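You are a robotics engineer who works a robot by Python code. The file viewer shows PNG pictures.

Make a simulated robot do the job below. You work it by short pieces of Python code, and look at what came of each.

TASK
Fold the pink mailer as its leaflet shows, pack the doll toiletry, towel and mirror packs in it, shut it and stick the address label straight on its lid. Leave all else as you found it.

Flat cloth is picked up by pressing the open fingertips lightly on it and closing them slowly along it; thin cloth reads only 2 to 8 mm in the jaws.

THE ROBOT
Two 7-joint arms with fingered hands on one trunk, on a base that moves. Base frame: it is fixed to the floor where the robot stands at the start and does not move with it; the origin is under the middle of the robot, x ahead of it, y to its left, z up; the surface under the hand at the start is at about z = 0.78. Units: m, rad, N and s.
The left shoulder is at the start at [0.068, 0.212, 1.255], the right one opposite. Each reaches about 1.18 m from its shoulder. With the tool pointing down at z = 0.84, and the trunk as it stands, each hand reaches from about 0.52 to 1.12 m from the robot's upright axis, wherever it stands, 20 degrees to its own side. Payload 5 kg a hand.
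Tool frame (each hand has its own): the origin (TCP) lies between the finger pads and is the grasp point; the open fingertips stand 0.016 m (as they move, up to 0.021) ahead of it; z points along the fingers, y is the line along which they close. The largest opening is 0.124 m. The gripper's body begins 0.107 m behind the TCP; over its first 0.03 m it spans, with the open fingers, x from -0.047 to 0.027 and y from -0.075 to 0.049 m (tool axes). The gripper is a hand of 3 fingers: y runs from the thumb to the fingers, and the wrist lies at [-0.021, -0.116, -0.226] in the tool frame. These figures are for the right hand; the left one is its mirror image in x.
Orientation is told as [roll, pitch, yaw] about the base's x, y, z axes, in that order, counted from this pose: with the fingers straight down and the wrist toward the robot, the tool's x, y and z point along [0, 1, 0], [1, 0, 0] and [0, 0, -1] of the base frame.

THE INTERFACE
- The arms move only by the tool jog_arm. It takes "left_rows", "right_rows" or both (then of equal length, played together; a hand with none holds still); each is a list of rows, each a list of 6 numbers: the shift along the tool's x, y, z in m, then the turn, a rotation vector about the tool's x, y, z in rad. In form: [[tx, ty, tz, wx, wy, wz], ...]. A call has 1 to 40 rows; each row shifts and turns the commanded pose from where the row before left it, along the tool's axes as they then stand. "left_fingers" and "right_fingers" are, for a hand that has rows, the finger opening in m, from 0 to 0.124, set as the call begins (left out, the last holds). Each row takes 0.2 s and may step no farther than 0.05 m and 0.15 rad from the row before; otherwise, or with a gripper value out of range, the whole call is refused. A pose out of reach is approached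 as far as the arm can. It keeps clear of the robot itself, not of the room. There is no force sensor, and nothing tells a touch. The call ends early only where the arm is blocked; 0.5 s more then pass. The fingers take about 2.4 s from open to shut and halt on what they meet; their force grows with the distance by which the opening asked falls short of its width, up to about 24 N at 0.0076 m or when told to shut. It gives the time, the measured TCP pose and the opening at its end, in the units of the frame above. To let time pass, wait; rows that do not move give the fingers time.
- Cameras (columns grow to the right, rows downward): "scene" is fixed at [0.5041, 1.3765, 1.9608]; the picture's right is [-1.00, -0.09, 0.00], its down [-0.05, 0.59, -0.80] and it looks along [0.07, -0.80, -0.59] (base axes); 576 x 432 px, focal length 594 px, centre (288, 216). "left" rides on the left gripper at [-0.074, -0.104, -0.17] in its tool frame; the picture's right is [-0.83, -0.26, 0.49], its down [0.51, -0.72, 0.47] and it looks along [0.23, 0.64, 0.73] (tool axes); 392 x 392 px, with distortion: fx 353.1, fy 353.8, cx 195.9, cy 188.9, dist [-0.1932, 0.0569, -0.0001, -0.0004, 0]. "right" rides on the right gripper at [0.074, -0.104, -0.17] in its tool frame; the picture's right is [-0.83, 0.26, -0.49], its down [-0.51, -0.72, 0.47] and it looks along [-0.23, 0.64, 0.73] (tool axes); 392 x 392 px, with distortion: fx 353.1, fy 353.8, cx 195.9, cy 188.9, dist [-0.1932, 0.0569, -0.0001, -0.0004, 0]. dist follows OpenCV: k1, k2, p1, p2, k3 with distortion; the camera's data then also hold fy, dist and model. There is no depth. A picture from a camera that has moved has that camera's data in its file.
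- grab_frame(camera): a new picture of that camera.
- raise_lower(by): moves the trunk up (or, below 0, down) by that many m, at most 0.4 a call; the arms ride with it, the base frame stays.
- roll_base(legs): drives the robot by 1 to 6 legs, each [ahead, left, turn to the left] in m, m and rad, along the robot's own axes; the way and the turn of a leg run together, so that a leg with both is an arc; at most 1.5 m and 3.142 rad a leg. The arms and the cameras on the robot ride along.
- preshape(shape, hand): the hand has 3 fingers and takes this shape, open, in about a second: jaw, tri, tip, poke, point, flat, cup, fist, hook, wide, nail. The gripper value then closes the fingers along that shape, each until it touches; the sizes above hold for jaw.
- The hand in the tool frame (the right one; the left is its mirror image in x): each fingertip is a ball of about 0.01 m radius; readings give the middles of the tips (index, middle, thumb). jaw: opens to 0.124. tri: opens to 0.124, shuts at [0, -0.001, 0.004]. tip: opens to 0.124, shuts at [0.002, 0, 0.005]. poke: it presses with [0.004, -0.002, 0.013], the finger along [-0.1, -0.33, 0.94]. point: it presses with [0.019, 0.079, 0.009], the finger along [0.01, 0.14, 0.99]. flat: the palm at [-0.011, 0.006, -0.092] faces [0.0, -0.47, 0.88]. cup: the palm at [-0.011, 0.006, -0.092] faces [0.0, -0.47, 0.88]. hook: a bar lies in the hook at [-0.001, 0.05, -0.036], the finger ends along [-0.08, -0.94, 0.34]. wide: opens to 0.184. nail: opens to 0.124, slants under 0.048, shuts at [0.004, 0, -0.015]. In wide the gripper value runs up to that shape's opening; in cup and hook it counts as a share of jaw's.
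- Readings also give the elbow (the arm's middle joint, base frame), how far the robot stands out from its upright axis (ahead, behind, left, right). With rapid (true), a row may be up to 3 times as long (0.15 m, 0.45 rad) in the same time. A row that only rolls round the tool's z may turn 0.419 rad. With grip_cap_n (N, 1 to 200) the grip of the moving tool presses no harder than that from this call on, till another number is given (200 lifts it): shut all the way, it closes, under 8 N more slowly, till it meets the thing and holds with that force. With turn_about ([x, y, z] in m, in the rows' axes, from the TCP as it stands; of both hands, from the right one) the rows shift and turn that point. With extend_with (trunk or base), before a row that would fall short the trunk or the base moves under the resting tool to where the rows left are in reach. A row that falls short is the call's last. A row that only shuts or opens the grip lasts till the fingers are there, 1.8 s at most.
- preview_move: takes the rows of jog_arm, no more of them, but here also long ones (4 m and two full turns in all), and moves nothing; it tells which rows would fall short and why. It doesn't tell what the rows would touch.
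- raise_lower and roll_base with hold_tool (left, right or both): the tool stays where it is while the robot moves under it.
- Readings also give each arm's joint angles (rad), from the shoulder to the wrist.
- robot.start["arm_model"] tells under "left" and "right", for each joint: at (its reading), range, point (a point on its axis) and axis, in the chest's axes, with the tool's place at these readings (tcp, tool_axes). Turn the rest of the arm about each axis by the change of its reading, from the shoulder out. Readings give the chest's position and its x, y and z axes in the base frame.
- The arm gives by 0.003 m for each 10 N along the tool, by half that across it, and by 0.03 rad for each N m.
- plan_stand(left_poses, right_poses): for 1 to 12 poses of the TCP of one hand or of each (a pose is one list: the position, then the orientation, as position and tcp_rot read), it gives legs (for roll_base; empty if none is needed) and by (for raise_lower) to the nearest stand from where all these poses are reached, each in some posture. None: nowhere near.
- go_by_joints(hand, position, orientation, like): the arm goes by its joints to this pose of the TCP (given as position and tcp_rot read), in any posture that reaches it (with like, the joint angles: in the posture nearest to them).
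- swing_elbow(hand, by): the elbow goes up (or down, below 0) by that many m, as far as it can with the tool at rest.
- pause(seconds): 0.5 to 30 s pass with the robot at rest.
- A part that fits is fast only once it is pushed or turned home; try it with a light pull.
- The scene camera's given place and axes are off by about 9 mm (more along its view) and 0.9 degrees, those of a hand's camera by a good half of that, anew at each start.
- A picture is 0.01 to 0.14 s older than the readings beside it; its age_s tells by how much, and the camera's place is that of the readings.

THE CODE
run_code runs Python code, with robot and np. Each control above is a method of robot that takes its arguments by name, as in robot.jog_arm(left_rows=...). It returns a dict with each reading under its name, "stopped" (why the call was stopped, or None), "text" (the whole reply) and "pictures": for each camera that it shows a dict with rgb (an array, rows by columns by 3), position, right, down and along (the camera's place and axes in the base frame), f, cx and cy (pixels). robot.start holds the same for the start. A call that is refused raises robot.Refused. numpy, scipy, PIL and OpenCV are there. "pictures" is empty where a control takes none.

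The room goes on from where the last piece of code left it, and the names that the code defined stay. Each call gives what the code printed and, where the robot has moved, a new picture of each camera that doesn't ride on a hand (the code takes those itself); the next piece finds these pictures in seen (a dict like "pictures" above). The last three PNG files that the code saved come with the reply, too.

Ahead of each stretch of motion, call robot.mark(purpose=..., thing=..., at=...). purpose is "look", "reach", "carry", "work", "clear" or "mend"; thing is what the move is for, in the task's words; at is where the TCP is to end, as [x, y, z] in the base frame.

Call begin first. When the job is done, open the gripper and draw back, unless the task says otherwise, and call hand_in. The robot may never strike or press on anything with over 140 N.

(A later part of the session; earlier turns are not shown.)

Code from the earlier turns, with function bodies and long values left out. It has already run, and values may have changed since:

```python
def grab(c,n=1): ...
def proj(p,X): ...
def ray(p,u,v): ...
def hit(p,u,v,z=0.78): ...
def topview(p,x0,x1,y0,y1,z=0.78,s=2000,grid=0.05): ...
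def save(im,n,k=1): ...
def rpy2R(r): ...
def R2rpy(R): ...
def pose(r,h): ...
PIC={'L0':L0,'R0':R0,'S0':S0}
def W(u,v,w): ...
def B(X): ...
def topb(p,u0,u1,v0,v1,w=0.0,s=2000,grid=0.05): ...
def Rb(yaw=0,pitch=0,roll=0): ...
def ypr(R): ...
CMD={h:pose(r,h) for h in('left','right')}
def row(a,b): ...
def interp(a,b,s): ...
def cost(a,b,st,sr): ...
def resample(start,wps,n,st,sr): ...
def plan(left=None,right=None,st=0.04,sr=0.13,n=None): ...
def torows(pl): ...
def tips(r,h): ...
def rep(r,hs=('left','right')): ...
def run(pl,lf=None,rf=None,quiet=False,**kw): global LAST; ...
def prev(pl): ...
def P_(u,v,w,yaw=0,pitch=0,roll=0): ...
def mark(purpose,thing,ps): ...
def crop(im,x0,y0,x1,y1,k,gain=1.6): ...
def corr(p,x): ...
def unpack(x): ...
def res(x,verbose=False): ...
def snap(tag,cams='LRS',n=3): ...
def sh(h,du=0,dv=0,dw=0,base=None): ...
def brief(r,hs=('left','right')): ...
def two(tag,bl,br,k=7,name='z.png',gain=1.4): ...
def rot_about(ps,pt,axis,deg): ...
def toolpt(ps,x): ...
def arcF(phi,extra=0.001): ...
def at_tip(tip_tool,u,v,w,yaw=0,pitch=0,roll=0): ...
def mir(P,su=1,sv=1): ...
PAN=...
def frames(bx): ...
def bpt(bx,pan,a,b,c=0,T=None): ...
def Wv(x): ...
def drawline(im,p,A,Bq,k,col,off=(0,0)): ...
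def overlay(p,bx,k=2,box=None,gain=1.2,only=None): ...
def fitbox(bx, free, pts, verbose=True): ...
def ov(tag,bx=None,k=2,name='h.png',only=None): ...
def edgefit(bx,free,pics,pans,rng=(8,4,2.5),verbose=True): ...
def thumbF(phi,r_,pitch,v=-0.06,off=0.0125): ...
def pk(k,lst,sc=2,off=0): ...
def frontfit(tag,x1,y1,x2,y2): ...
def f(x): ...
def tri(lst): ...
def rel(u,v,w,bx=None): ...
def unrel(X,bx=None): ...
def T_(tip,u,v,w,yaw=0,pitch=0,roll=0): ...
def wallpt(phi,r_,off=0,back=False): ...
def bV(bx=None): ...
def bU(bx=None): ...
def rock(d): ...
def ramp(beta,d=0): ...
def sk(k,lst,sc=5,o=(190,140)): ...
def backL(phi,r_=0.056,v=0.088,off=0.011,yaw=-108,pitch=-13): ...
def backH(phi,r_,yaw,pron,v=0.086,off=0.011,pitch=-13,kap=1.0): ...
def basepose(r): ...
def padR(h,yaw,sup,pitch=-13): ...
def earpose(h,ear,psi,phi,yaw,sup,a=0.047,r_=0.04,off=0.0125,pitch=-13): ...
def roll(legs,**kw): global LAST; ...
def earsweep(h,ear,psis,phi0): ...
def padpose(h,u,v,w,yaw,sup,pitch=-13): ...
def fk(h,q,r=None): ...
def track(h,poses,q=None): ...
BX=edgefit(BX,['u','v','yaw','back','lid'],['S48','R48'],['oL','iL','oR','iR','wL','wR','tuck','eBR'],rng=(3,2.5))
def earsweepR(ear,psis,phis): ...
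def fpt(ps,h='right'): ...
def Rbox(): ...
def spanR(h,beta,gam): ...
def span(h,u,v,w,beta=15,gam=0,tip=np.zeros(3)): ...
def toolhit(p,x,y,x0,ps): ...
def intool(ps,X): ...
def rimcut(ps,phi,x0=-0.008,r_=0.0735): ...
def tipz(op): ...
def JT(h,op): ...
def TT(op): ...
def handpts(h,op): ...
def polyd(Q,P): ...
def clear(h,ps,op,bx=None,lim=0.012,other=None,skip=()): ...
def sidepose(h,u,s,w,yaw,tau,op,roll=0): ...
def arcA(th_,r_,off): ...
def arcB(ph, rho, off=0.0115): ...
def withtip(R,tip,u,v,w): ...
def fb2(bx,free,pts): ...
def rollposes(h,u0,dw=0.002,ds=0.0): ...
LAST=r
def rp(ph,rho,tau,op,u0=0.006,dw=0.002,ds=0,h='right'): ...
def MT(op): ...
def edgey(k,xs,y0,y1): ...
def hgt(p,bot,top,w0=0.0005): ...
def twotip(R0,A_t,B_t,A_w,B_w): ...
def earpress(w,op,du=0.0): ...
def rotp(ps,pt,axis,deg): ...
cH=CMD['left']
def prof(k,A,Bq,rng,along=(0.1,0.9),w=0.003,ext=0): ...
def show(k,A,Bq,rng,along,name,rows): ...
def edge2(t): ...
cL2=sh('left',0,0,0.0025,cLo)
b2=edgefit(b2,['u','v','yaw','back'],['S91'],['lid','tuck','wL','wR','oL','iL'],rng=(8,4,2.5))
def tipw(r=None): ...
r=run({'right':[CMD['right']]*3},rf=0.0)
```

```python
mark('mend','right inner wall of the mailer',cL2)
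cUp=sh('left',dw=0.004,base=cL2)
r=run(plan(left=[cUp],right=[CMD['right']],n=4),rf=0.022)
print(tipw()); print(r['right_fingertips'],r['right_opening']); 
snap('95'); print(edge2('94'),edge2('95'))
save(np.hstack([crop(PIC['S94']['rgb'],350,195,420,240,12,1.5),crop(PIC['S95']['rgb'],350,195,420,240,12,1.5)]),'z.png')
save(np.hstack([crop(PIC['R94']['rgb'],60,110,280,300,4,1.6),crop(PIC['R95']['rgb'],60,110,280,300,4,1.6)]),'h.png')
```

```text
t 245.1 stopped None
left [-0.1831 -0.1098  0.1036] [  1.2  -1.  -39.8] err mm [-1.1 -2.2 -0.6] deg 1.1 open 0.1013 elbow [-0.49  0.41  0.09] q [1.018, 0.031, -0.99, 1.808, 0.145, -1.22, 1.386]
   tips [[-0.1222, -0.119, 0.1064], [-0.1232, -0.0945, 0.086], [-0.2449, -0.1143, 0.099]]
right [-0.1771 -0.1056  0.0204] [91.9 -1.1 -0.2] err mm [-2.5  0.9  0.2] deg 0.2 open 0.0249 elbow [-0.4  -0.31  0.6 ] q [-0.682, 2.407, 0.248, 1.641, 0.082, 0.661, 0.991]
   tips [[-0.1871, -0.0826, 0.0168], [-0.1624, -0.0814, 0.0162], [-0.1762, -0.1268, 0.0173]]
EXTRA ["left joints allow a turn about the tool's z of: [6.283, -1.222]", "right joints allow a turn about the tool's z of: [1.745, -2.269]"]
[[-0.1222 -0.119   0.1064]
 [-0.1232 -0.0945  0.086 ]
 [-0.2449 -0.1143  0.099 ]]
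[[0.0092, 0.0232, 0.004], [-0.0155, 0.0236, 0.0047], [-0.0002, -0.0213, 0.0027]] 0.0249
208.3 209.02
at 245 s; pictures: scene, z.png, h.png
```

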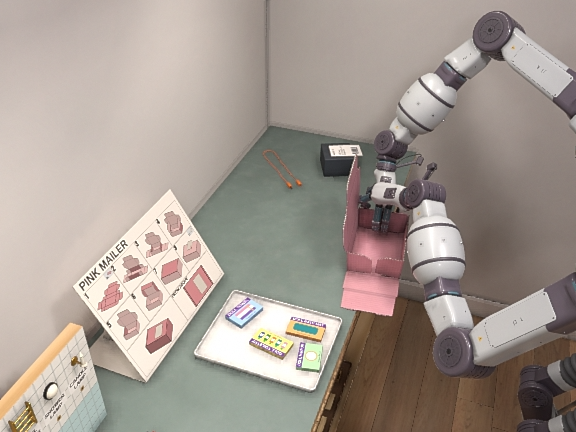

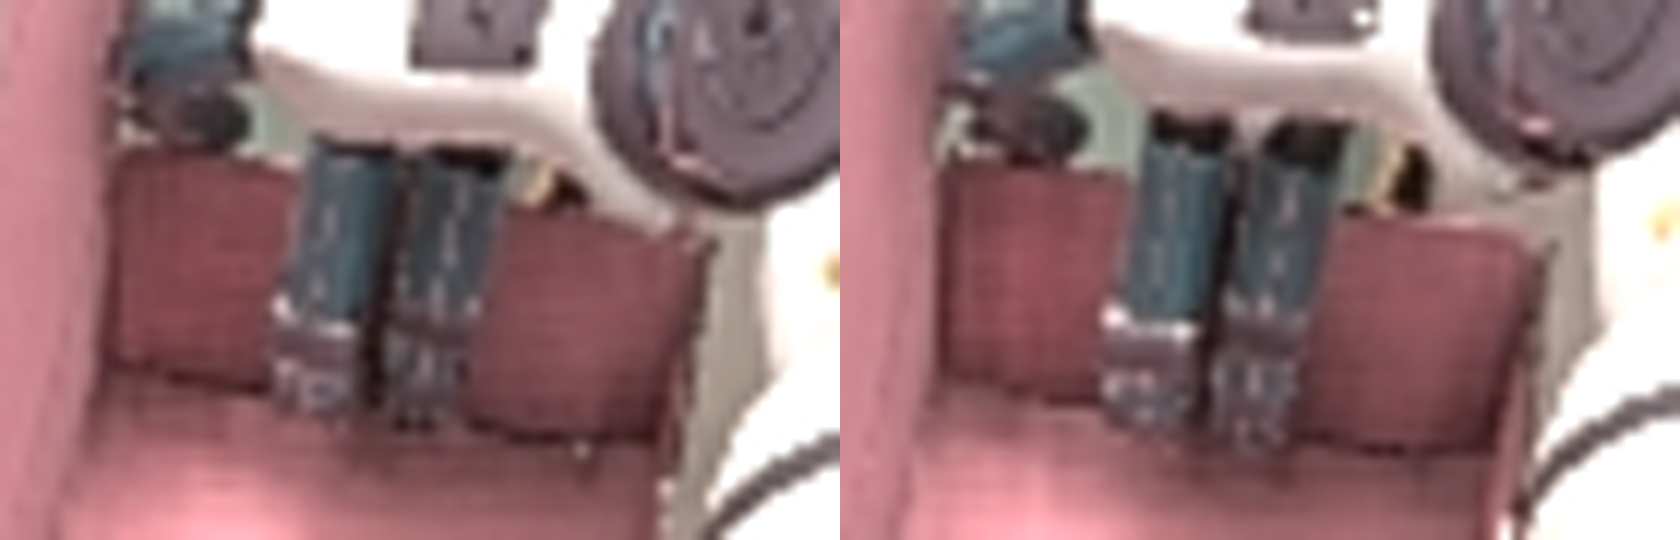

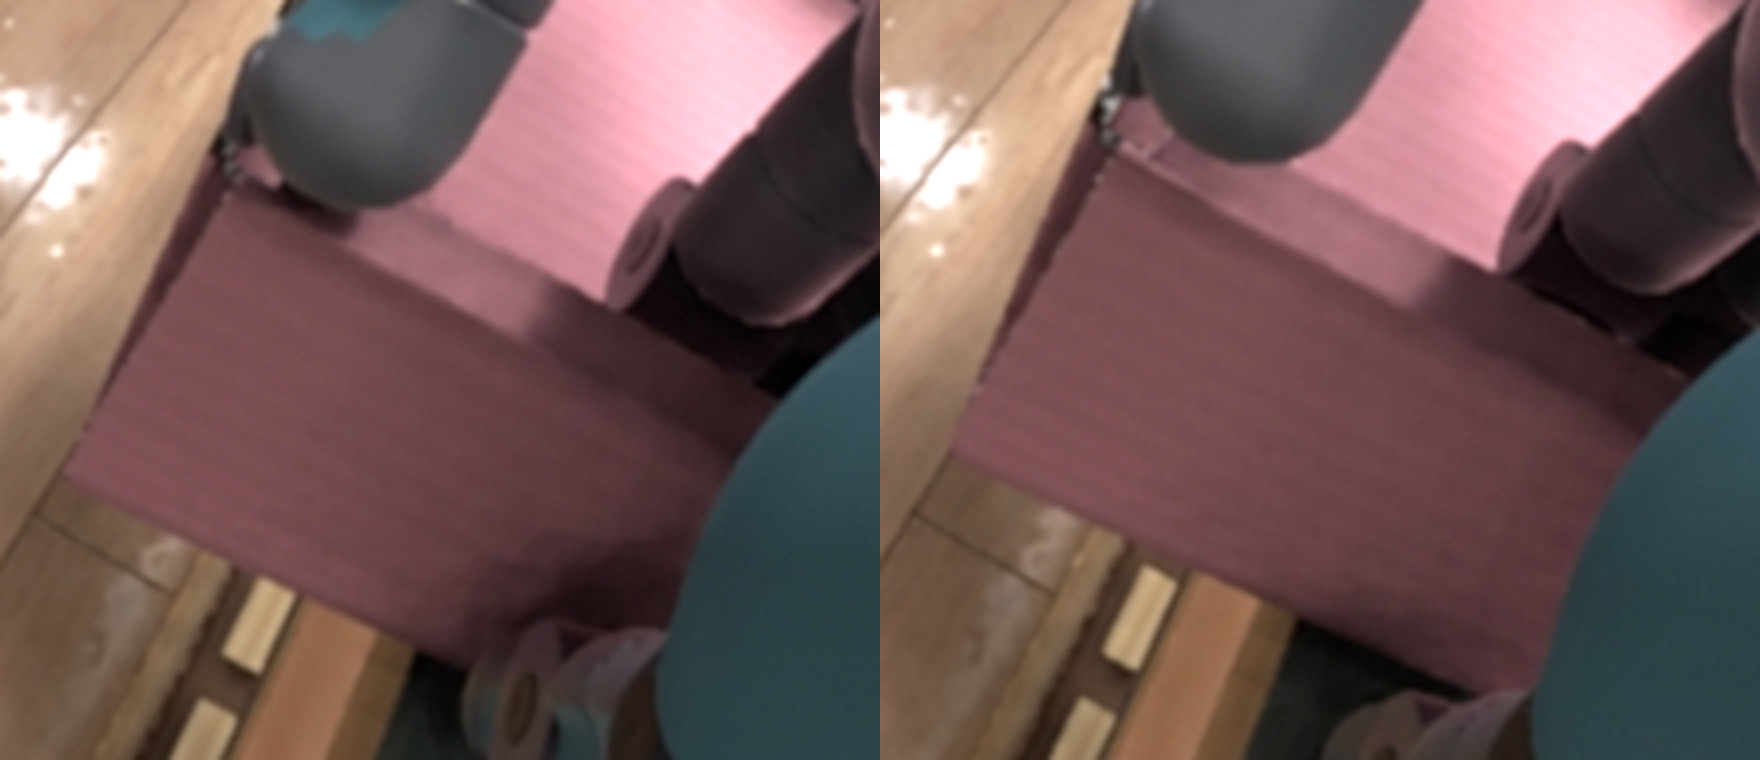

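```python
f94=edgefit(BX,['u','v','yaw','back'],['S94'],['lid','tuck','wL','wR','oL','iL'])
f95=edgefit(BX,['u','v','yaw','back'],['S95'],['lid','tuck','wL','wR','oL','iL'])
g94=edgefit(BX,['v','yaw'],['R94'],['oR'])
g95=edgefit(BX,['v','yaw'],['R95'],['oR'])
for t in ['92','93','94','95']:
    im=PIC['S'+t]['rgb'].astype(float)
    print(t, 'col 364-368', im[221:232,364:368,0].mean(1).round(0), 'col 395-399', im[226:237,395:399,0].mean(1).round(0))
save(np.hstack([crop(PIC['S94']['rgb'],335,195,420,320,8,1.3),crop(PIC['S95']['rgb'],335,195,420,320,8,1.3)]),'z.png')
save(np.hstack([crop(PIC['L94']['rgb'],0,0,392,392,2,1.6),crop(PIC['L95']['rgb'],0,0,392,392,2,1.6)]),'h.png')
```

```text
{'u': -0.1849, 'v': 0.0113, 'yaw': 5.2967, 'back': 87.7995} n 121 med res 0.49
{'u': -0.1867, 'v': 0.0162, 'yaw': 6.5691, 'back': 85.8535} n 118 med res 0.38
few edges 3
few edges 3
92 col 364-368 [ 88.  84.  82.  73.  70.  57.  80.  94. 107. 112. 116.] col 395-399 [83. 82. 76. 72. 68. 54. 69. 76. 78. 88. 92.]
93 col 364-368 [ 90.  86.  83.  74.  71.  54.  76.  90. 102. 107. 111.] col 395-399 [82. 81. 74. 72. 66. 48. 72. 68. 71. 80. 86.]
94 col 364-368 [ 88.  84.  82.  72.  69.  52.  68.  80.  92.  95. 100.] col 395-399 [83. 82. 75. 72. 66. 48. 72. 68. 72. 81. 88.]
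95 col 364-368 [ 93.  94.  88.  85.  82.  74.  66.  75.  97. 101. 110.] col 395-399 [87. 85. 82. 80. 75. 73. 52. 66. 71. 81. 86.]
at 245 s; pictures: z.png, h.png
```

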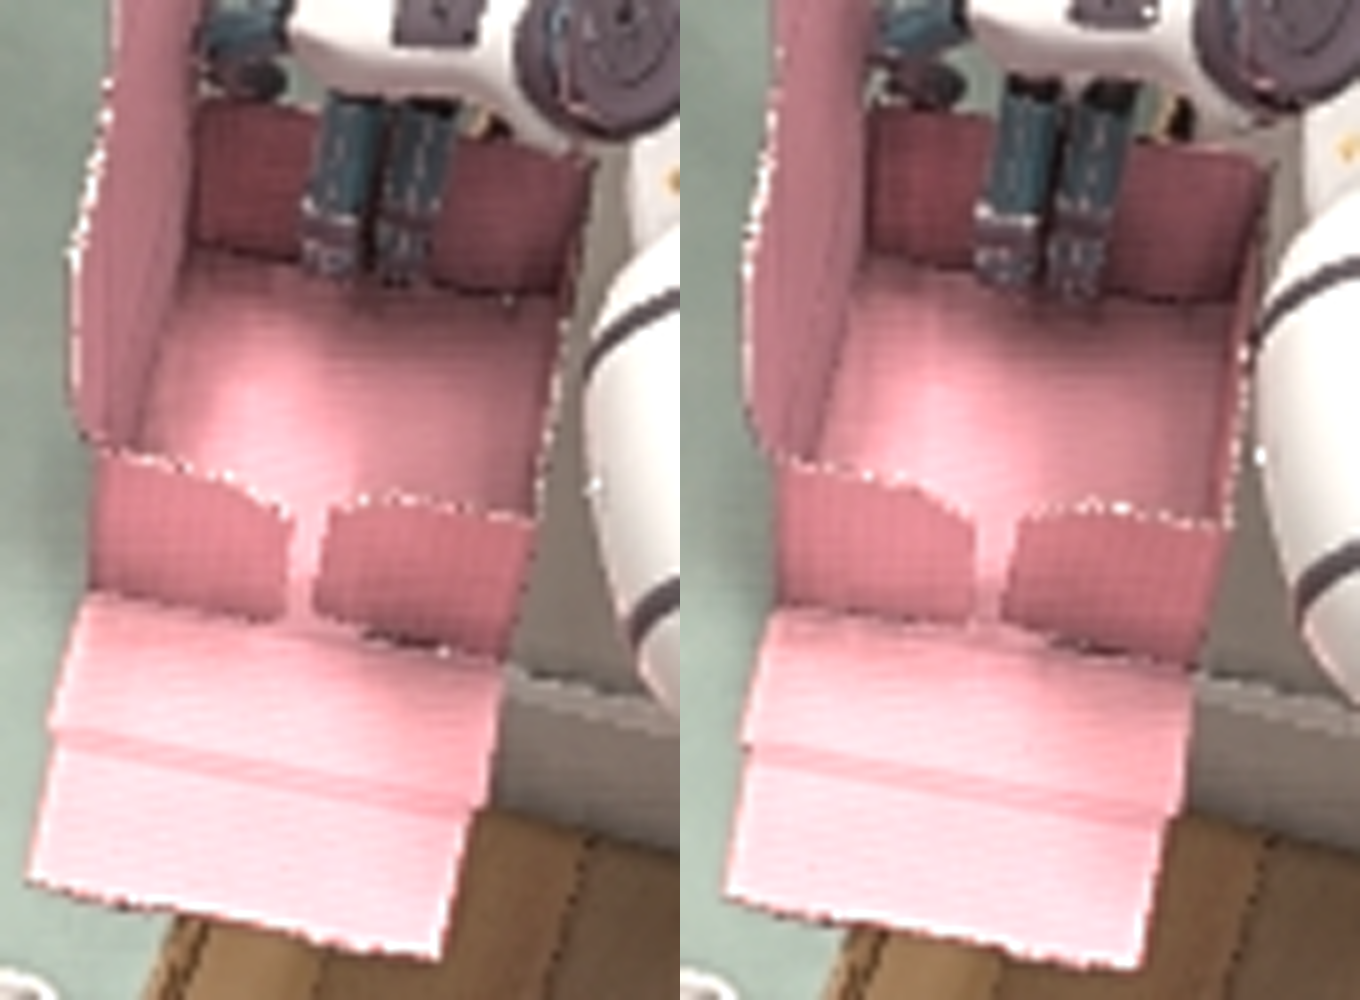

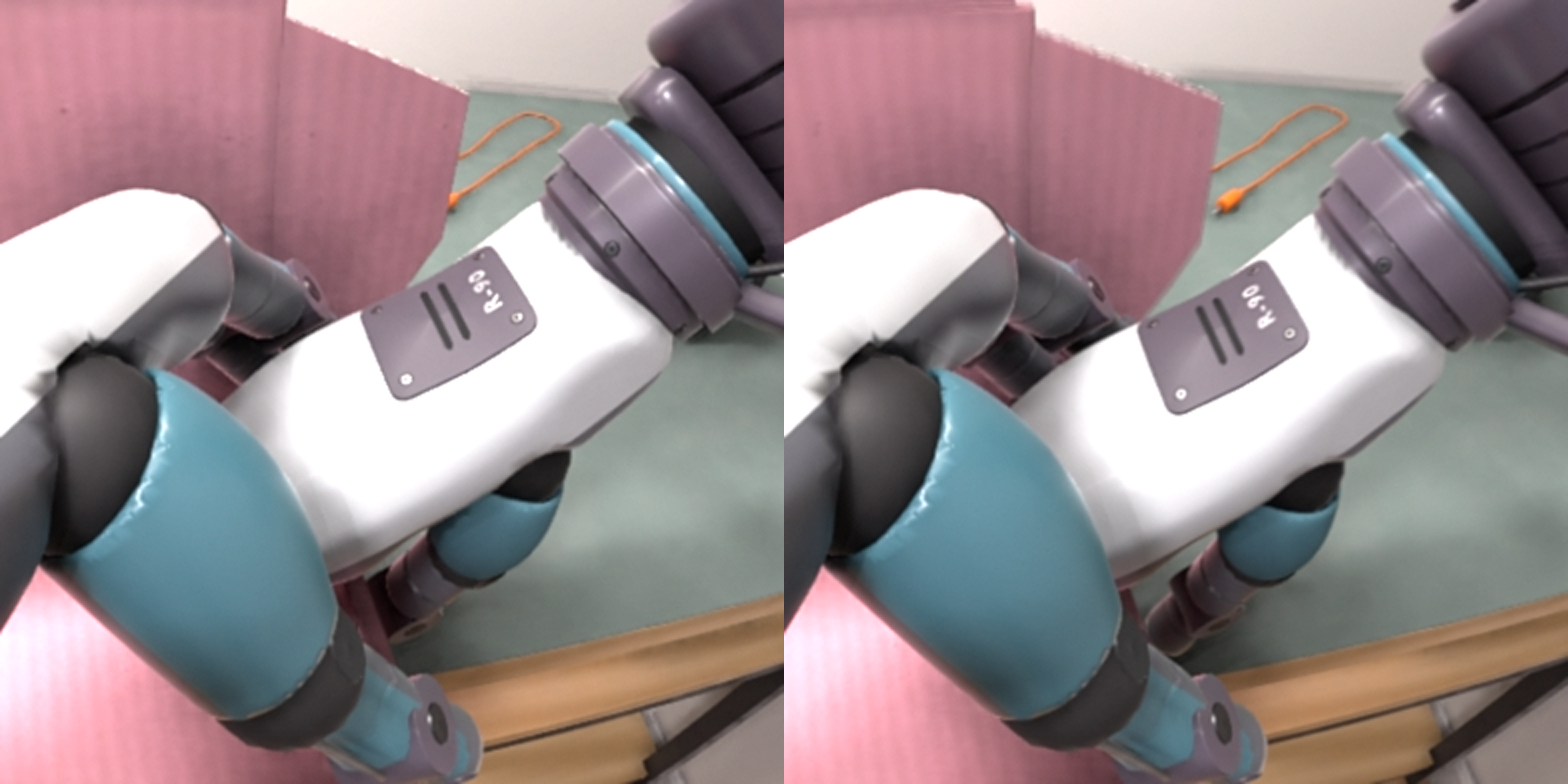

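```python
cUp2=sh('left',dw=0.012,base=cL2)
r=run(plan(left=[cUp2],right=[CMD['right']],n=4),rf=0.04)
print(tipw()); print(r['right_fingertips'],r['right_opening']); 
snap('96'); 
f96=edgefit(f95,['u','v','yaw','back'],['S96'],['lid','tuck','wL','wR','oL','iL'])
for t in ['94','95','96']:
    im=PIC['S'+t]['rgb'].astype(float)
    print(t, 'col 364-368', im[221:232,364:368,0].mean(1).round(0), 'col 395-399', im[226:237,395:399,0].mean(1).round(0))
save(np.hstack([crop(PIC['S95']['rgb'],350,195,420,245,12,1.5),crop(PIC['S96']['rgb'],350,195,420,245,12,1.5)]),'z.png')
save(np.hstack([crop(PIC['R95']['rgb'],60,90,280,300,4,1.6),crop(PIC['R96']['rgb'],60,90,280,300,4,1.6)]),'h.png')
```

```text
t 247.5 stopped None
left [-0.184  -0.1106  0.1101] [  1.8  -0.3 -39.8] err mm [-1.9 -2.9 -2.1] deg 0.4 open 0.1012 elbow [-0.49  0.41  0.09] q [1.021, 0.021, -0.981, 1.812, 0.148, -1.244, 1.391]
   tips [[-0.1229, -0.1191, 0.1122], [-0.1244, -0.1009, 0.097], [-0.2457, -0.1156, 0.1062]]
right [-0.1769 -0.1058  0.0204] [92.1 -1.  -0.1] err mm [-2.4  0.7  0.2] deg 0.2 open 0.0389 elbow [-0.4  -0.31  0.6 ] q [-0.682, 2.41, 0.246, 1.641, 0.082, 0.66, 0.993]
   tips [[-0.1872, -0.0746, 0.0156], [-0.1627, -0.0704, 0.016], [-0.1758, -0.1334, 0.0159]]
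EXTRA ["left joints allow a turn about the tool's z of: [6.283, -1.222]", "right joints allow a turn about the tool's z of: [1.92, -2.094]"]
[[-0.1229 -0.1191  0.1122]
 [-0.1244 -0.1009  0.097 ]
 [-0.2457 -0.1156  0.1062]]
[[0.0092, 0.0315, 0.0053], [-0.0155, 0.0348, 0.005], [-0.0001, -0.0277, 0.004]] 0.0389
{'u': -0.1838, 'v': -0.0085, 'yaw': 8.3641, 'back': 84.3263} n 116 med res 0.26
94 col 364-368 [ 88.  84.  82.  72.  69.  52.  68.  80.  92.  95. 100.] col 395-399 [83. 82. 75. 72. 66. 48. 72. 68. 72. 81. 88.]
95 col 364-368 [ 93.  94.  88.  85.  82.  74.  66.  75.  97. 101. 110.] col 395-399 [87. 85. 82. 80. 75. 73. 52. 66. 71. 81. 86.]
96 col 364-368 [116. 123. 124. 125. 126.  87.  96. 100. 106. 113. 120.] col 395-399 [110. 109. 110. 109.  66.  52.  51.  56.  62.  70.  80.]
at 247 s; pictures: scene, z.png, h.png
```

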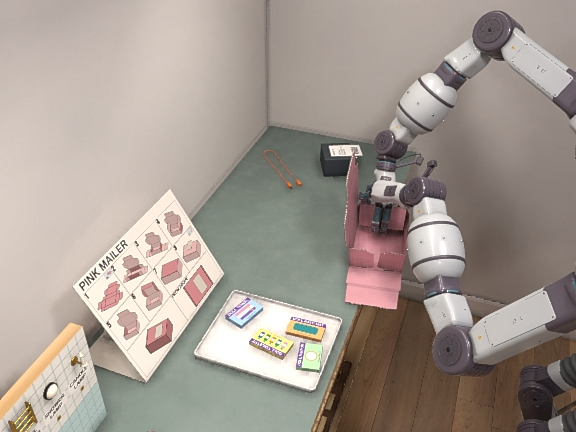

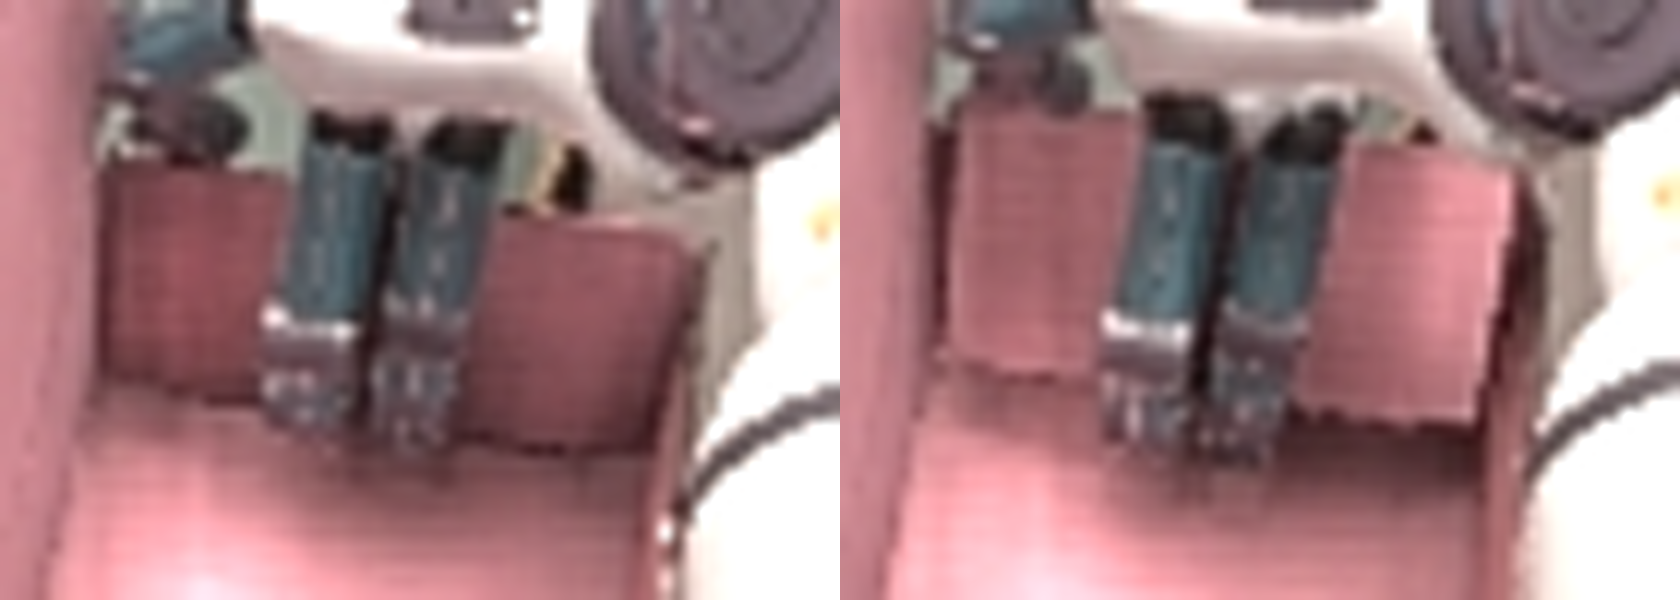

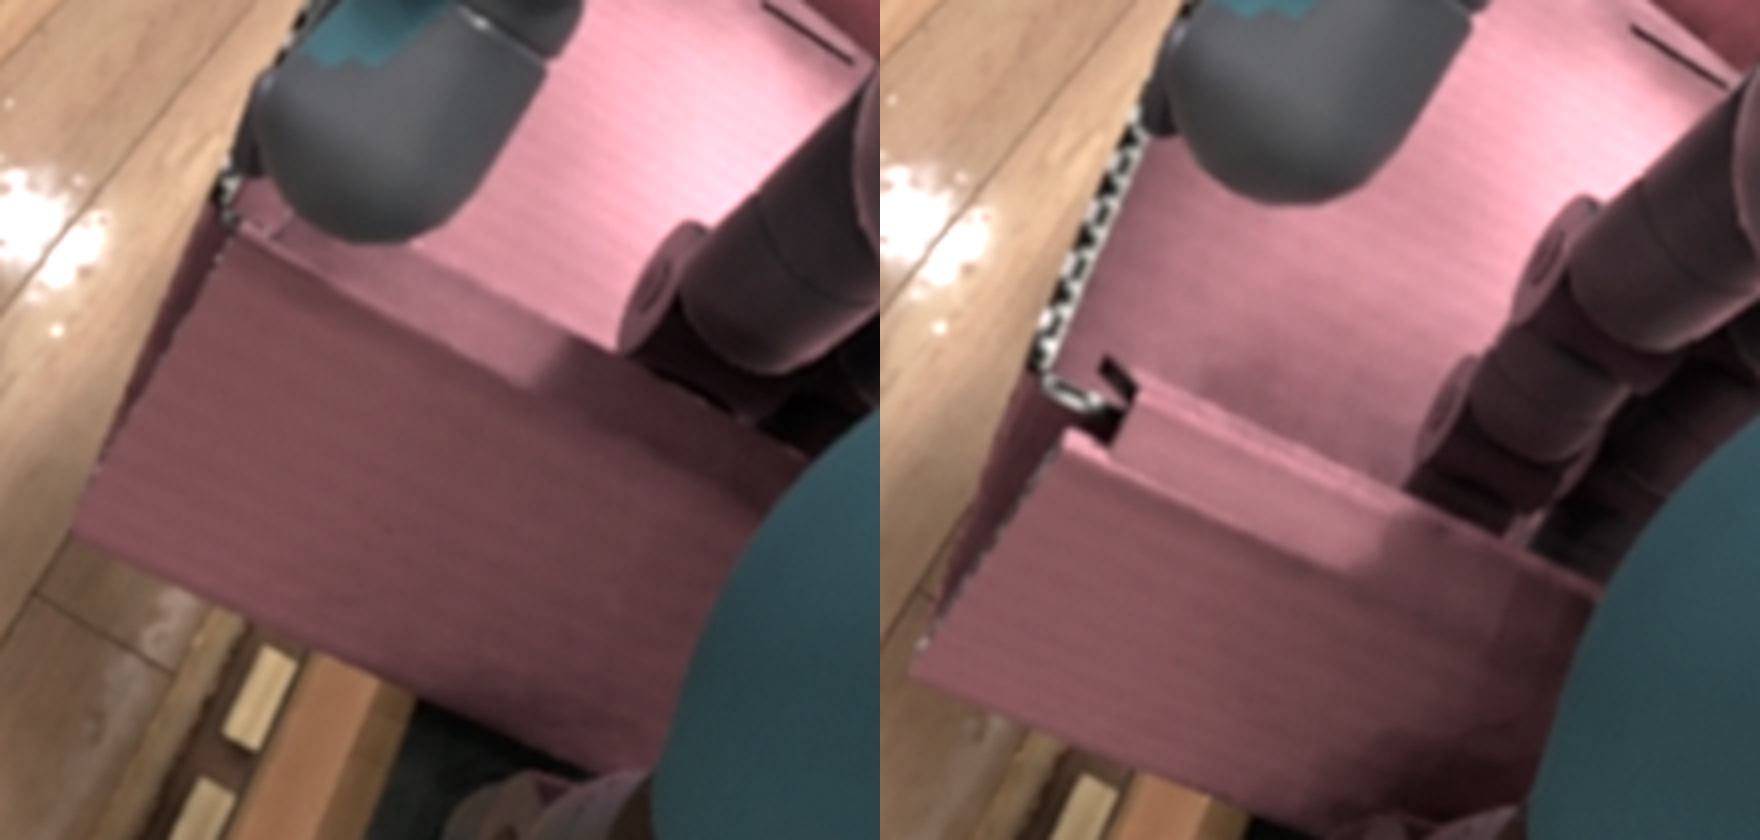

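```python
mark('mend','right inner wall of the mailer',CMD['right'])
r=run({'right':[CMD['right']]*3},rf=0.017)
print(tipw()); print(r['right_fingertips'],r['right_opening']); 
snap('97'); 
f97=edgefit(BX,['u','v','yaw','back'],['S97'],['lid','tuck','wL','wR','oL','iL'])
save(np.hstack([crop(PIC['S94']['rgb'],350,195,420,245,12,1.5),crop(PIC['S97']['rgb'],350,195,420,245,12,1.5)]),'z.png')
save(np.hstack([crop(PIC['R94']['rgb'],60,90,280,300,4,1.6),crop(PIC['R97']['rgb'],60,90,280,300,4,1.6)]),'h.png')
```

```text
t 248.4 stopped None
right [-0.1769 -0.1059  0.0202] [92.1 -1.  -0.1] err mm [-2.3  0.6 -0. ] deg 0.2 open 0.0375 elbow [-0.4  -0.31  0.6 ] q [-0.682, 2.41, 0.246, 1.641, 0.082, 0.66, 0.993]
   tips [[-0.1869, -0.0772, 0.0163], [-0.1629, -0.0755, 0.0166], [-0.1751, -0.13, 0.0167]]
EXTRA ["right joints allow a turn about the tool's z of: [1.92, -2.094]"]
[[-0.1229 -0.119   0.1121]
 [-0.1245 -0.1007  0.0969]
 [-0.2457 -0.1158  0.1061]]
[[0.009, 0.029, 0.0044], [-0.0151, 0.0299, 0.0041], [-0.0009, -0.0242, 0.0031]] 0.0375
{'u': -0.1712, 'v': -0.0041, 'yaw': 12.9722, 'back': 88.6868} n 147 med res 0.76
at 248 s; pictures: scene, z.png, h.png
```

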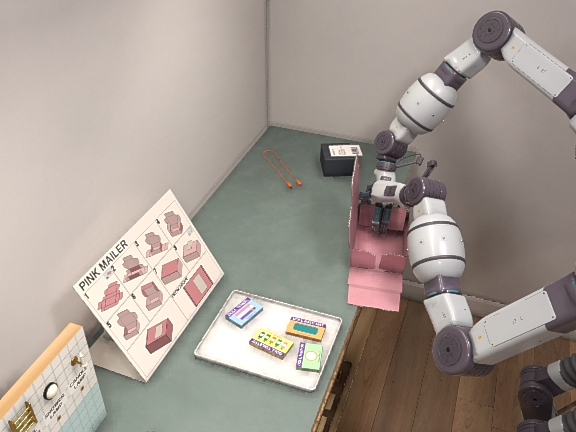

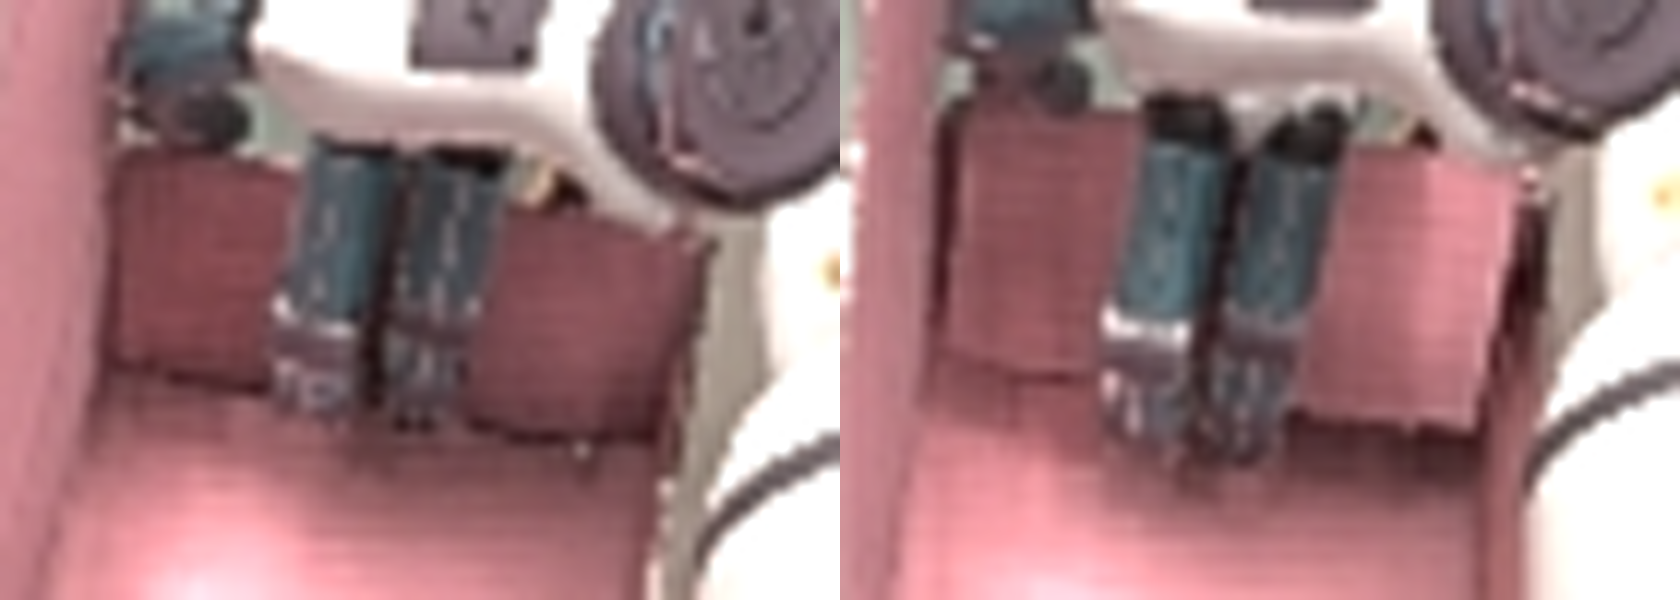

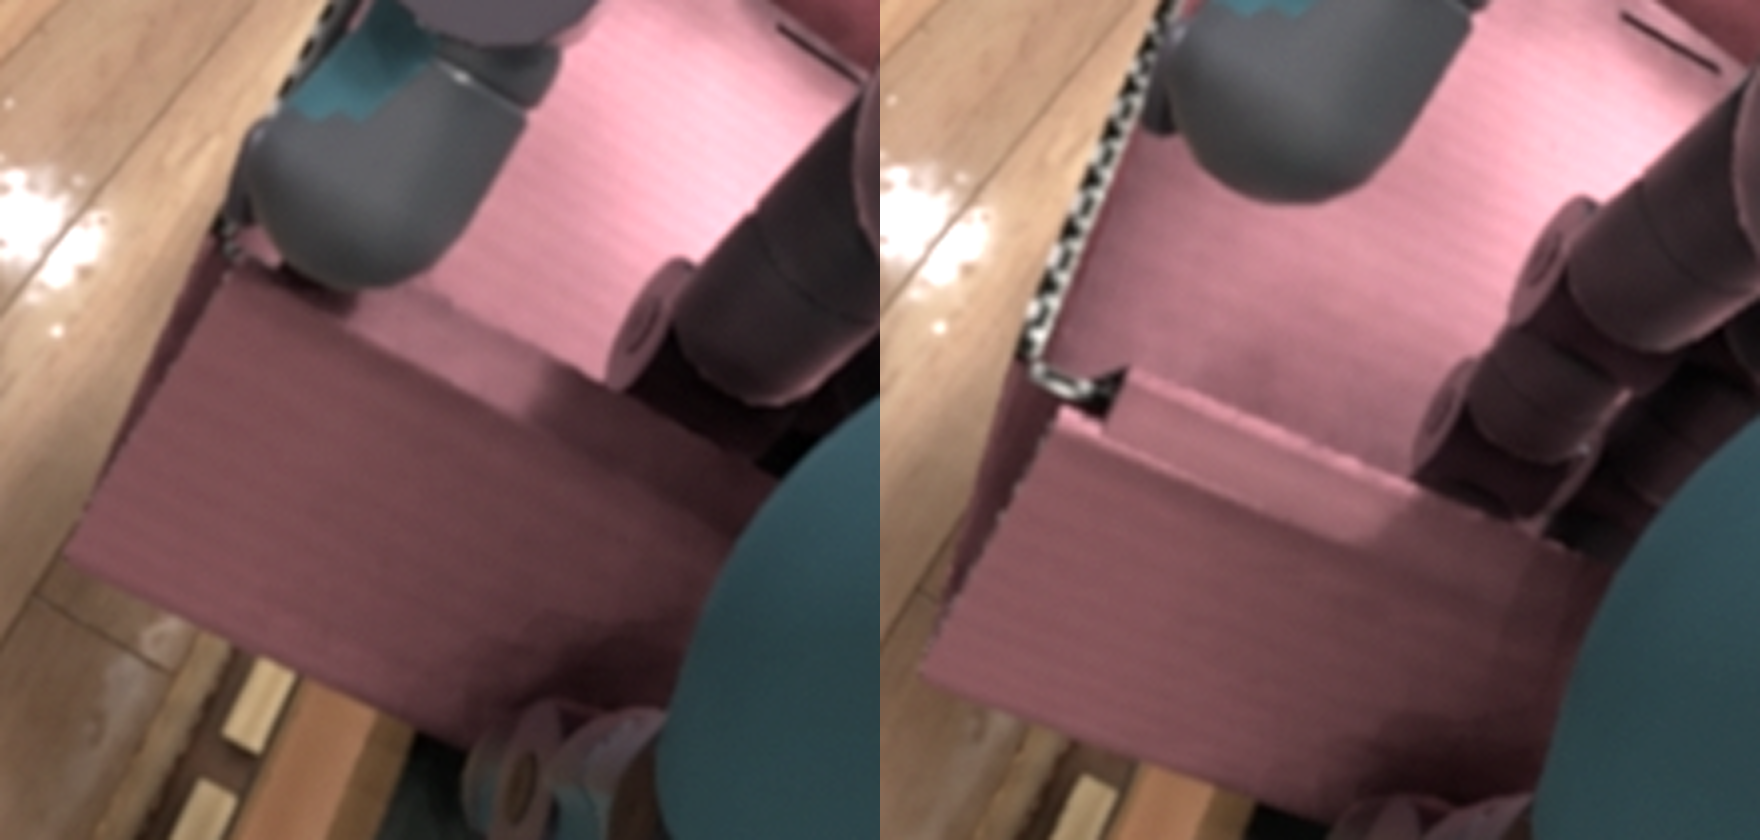

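```python
r=run({'right':[CMD['right']]*2},rf=0.0,quiet=True)
print(r['t'],r['right_fingertips'],r['right_opening']); 
snap('98'); print(robot.grab_frame(camera='scene').keys() if False else '')
f98=edgefit(f95,['u','v','yaw','back'],['S98'],['lid','tuck','wL','wR','oL','iL'])
save(np.hstack([crop(PIC['S94']['rgb'],350,195,420,245,12,1.5),crop(PIC['S98']['rgb'],350,195,420,245,12,1.5)]),'z.png')
save(np.hstack([crop(PIC['R94']['rgb'],60,90,280,300,4,1.6),crop(PIC['R98']['rgb'],60,90,280,300,4,1.6)]),'h.png')
```

```text
249.0 [[0.0088, 0.0283, 0.0043], [-0.0151, 0.0299, 0.0041], [-0.0014, -0.0231, 0.0027]] 0.0373

{'u': -0.1704, 'v': -0.0075, 'yaw': 12.9911, 'back': 88.6649} n 145 med res 0.77
at 249 s; pictures: scene, z.png, h.png
```

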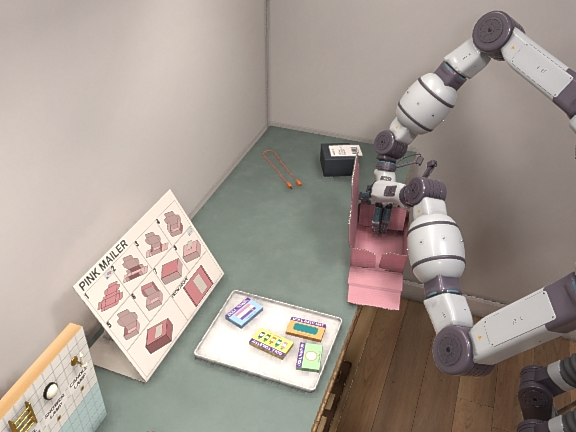

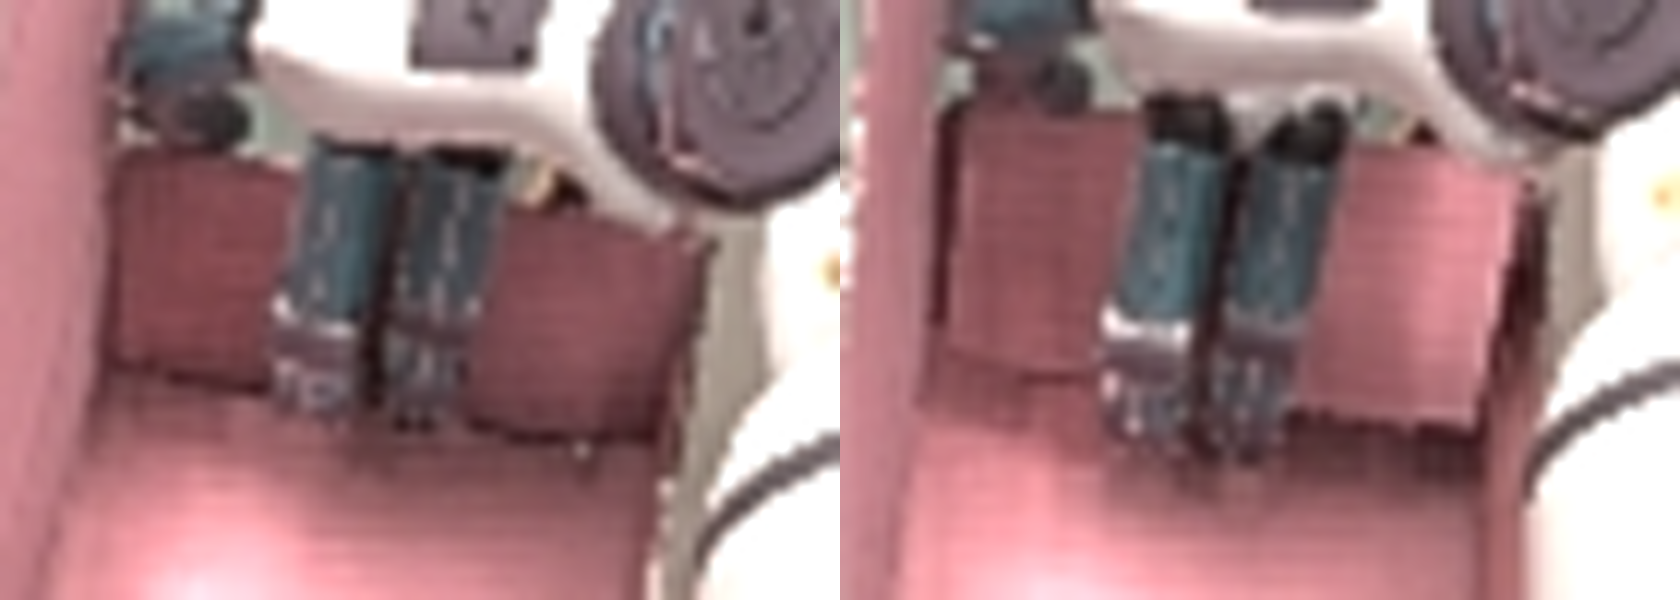

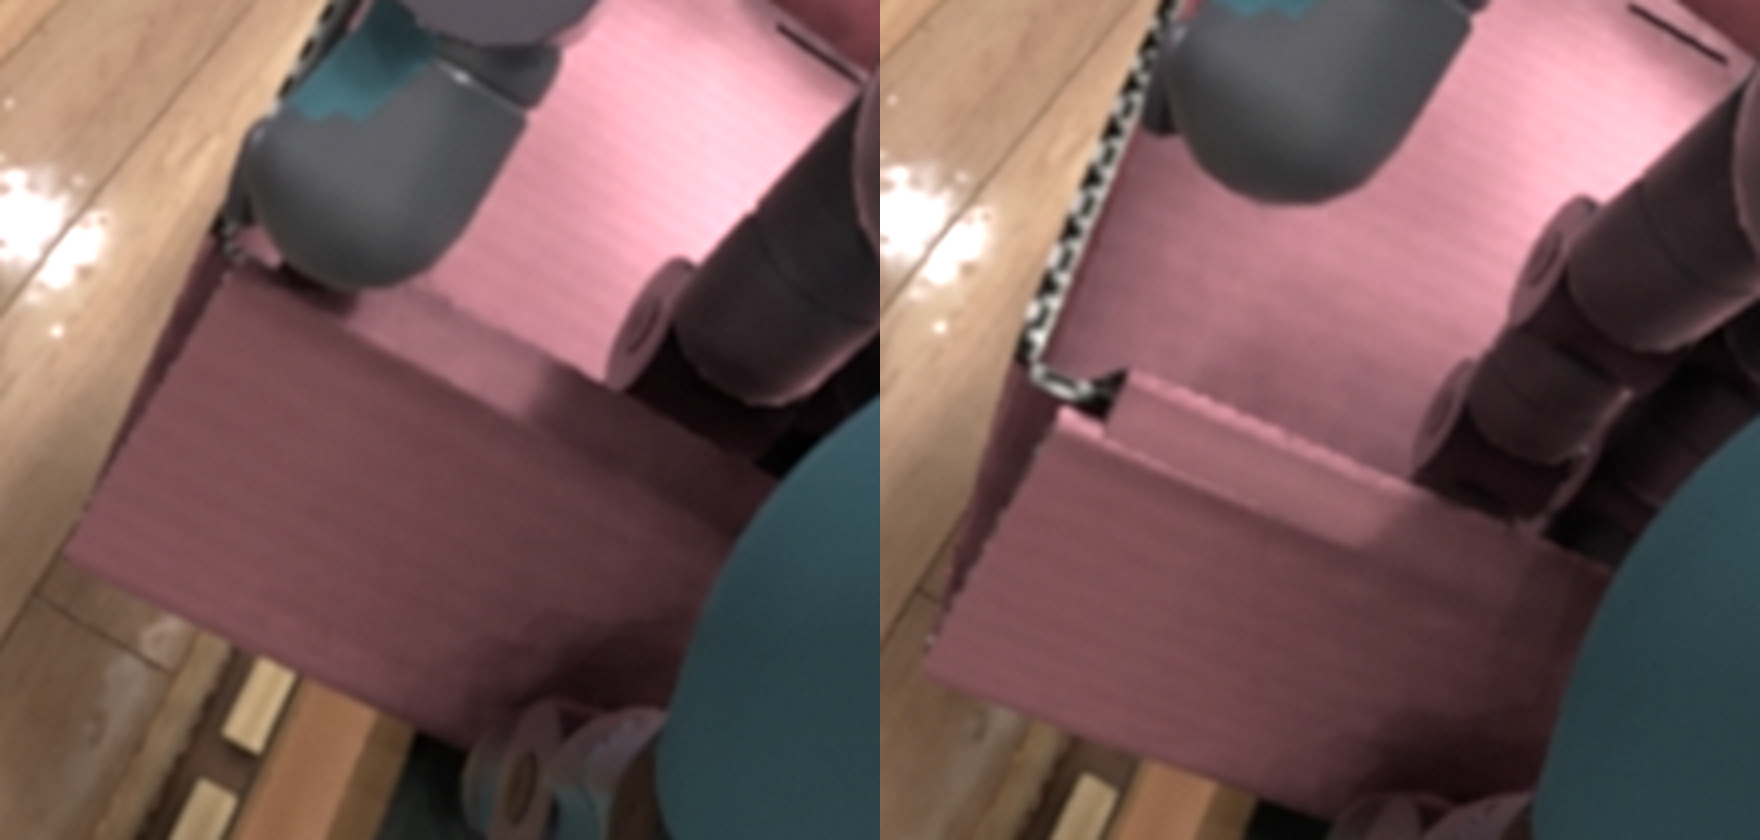

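```python
print(PAN)
snap('99')
save(np.hstack([crop(PIC['S96']['rgb'],330,140,430,320,6,1.3),crop(PIC['S99']['rgb'],330,140,430,320,6,1.3)]),'z.png')
save(np.hstack([crop(PIC['R96']['rgb'],0,0,392,392,2,1.6),crop(PIC['R99']['rgb'],0,0,392,392,2,1.6)]),'h.png')
save(np.hstack([crop(PIC['L96']['rgb'],0,0,392,392,2,1.6),crop(PIC['L99']['rgb'],0,0,392,392,2,1.6)]),'l.png')
```

```text
{'base': (None, None, [(-0.076, -0.116), (0.076, -0.116), (0.076, 0.116), (-0.076, 0.116)]), 'front': ('base', ((-0.076, 0), (0, 1, 0)), [(-0.076, -0.113), (-0.1495, -0.113), (-0.1495, -0.01), (-0.141, -0.006), (-0.141, 0.006), (-0.1495, 0.01), (-0.1495, 0.113), (-0.076, 0.113)]), 'back': ('base', ((0.076, 0), (0, -1, 0)), [(0.076, -0.113), (0.1485, -0.113), (0.1485, 0.113), (0.076, 0.113)]), 'lid': ('back', ((0.1485, 0), (0, -1, 0)), [(0.1485, -0.105), (0.297, -0.105), (0.297, 0.105), (0.1485, 0.105)]), 'tuck': ('lid', ((0.297, 0), (0, -1, 0)), [(0.297, -0.101), (0.347, -0.101), (0.359, -0.096), (0.364, -0.083), (0.364, 0.083), (0.359, 0.096), (0.347, 0.101), (0.297, 0.101)]), 'eFL': ('front', ((0, 0.113), (1, 0, 0)), [(-0.08, 0.113), (-0.08, 0.181), (-0.084, 0.185), (-0.1313, 0.185), (-0.1437, 0.161), (-0.147, 0.113)]), 'eBL': ('back', ((0, 0.113), (1, 0, 0)), [(0.08, 0.113), (0.08, 0.181), (0.084, 0.185), (0.1313, 0.185), (0.1437, 0.161), (0.147, 0.113)]), 'wL': ('lid', ((0, 0.105), (1, 0, 0)), [(0.15, 0.105), (0.153, 0.118), (0.165, 0.135), (0.185, 0.151), (0.2146, 0.1685), (0.2683, 0.1685), (0.29, 0.105)]), 'oL': ('base', ((0, 0.116), (1, 0, 0)), [(-0.0775, 0.116), (-0.0775, 0.191), (0.0775, 0.191), (0.0775, 0.116)]), 'bL': ('oL', ((0, 0.191), (1, 0, 0)), [(-0.0735, 0.191), (-0.073, 0.199), (0.073, 0.199), (0.0735, 0.191)]), 'iL': ('bL', ((0, 0.199), (1, 0, 0)), [(-0.073, 0.199), (-0.0702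, 0.2662), (-0.054, 0.2662), (-0.053, 0.2695), (-0.027, 0.2695), (-0.026, 0.2662), (0.026, 0.2662), (0.027, 0.2695), (0.053, 0.2695), (0.054, 0.2662), (0.0702, 0.2662), (0.073, 0.199)]), 'eFR': ('front', ((0, -0.113), (-1, 0, 0)), [(-0.08, -0.113), (-0.08, -0.181), (-0.084, -0.185), (-0.1313, -0.185), (-0.1437, -0.161), (-0.147, -0.113)]), 'eBR': ('back', ((0, -0.113), (-1, 0, 0)), [(0.08, -0.113), (0.08, -0.181), (0.084, -0.185), (0.1313, -0.185), (0.1437, -0.161), (0.147, -0.113)]), 'wR': ('lid', ((0, -0.105), (-1, 0, 0)), [(0.15, -0.105), (0.153, -0.118), (0.165, -0.135), (0.185, -0.151), (0.2146, -0.1685), (0.2683, -0.1685), (0.29, -0.105)]), 'oR': ('base', ((0, -0.116), (-1, 0, 0)), [(-0.0775, -0.116), (-0.0775, -0.191), (0.0775, -0.191), (0.0775, -0.116)]), 'bR': ('oR', ((0, -0.191), (-1, 0, 0)), [(-0.0735, -0.191), (-0.073, -0.199), (0.073, -0.199), (0.0735, -0.191)]), 'iR': ('bR', ((0, -0.199), (-1, 0, 0)), [(-0.073, -0.199), (-0.0702, -0.2662), (-0.054, -0.2662), (-0.053, -0.2695), (-0.027, -0.2695), (-0.026, -0.2662), (0.026, -0.2662), (0.027, -0.2695), (0.053, -0.2695), (0.054, -0.2662), (0.0702, -0.2662), (0.073, -0.199)])}
at 249 s; pictures: z.png, h.png, l.png
```

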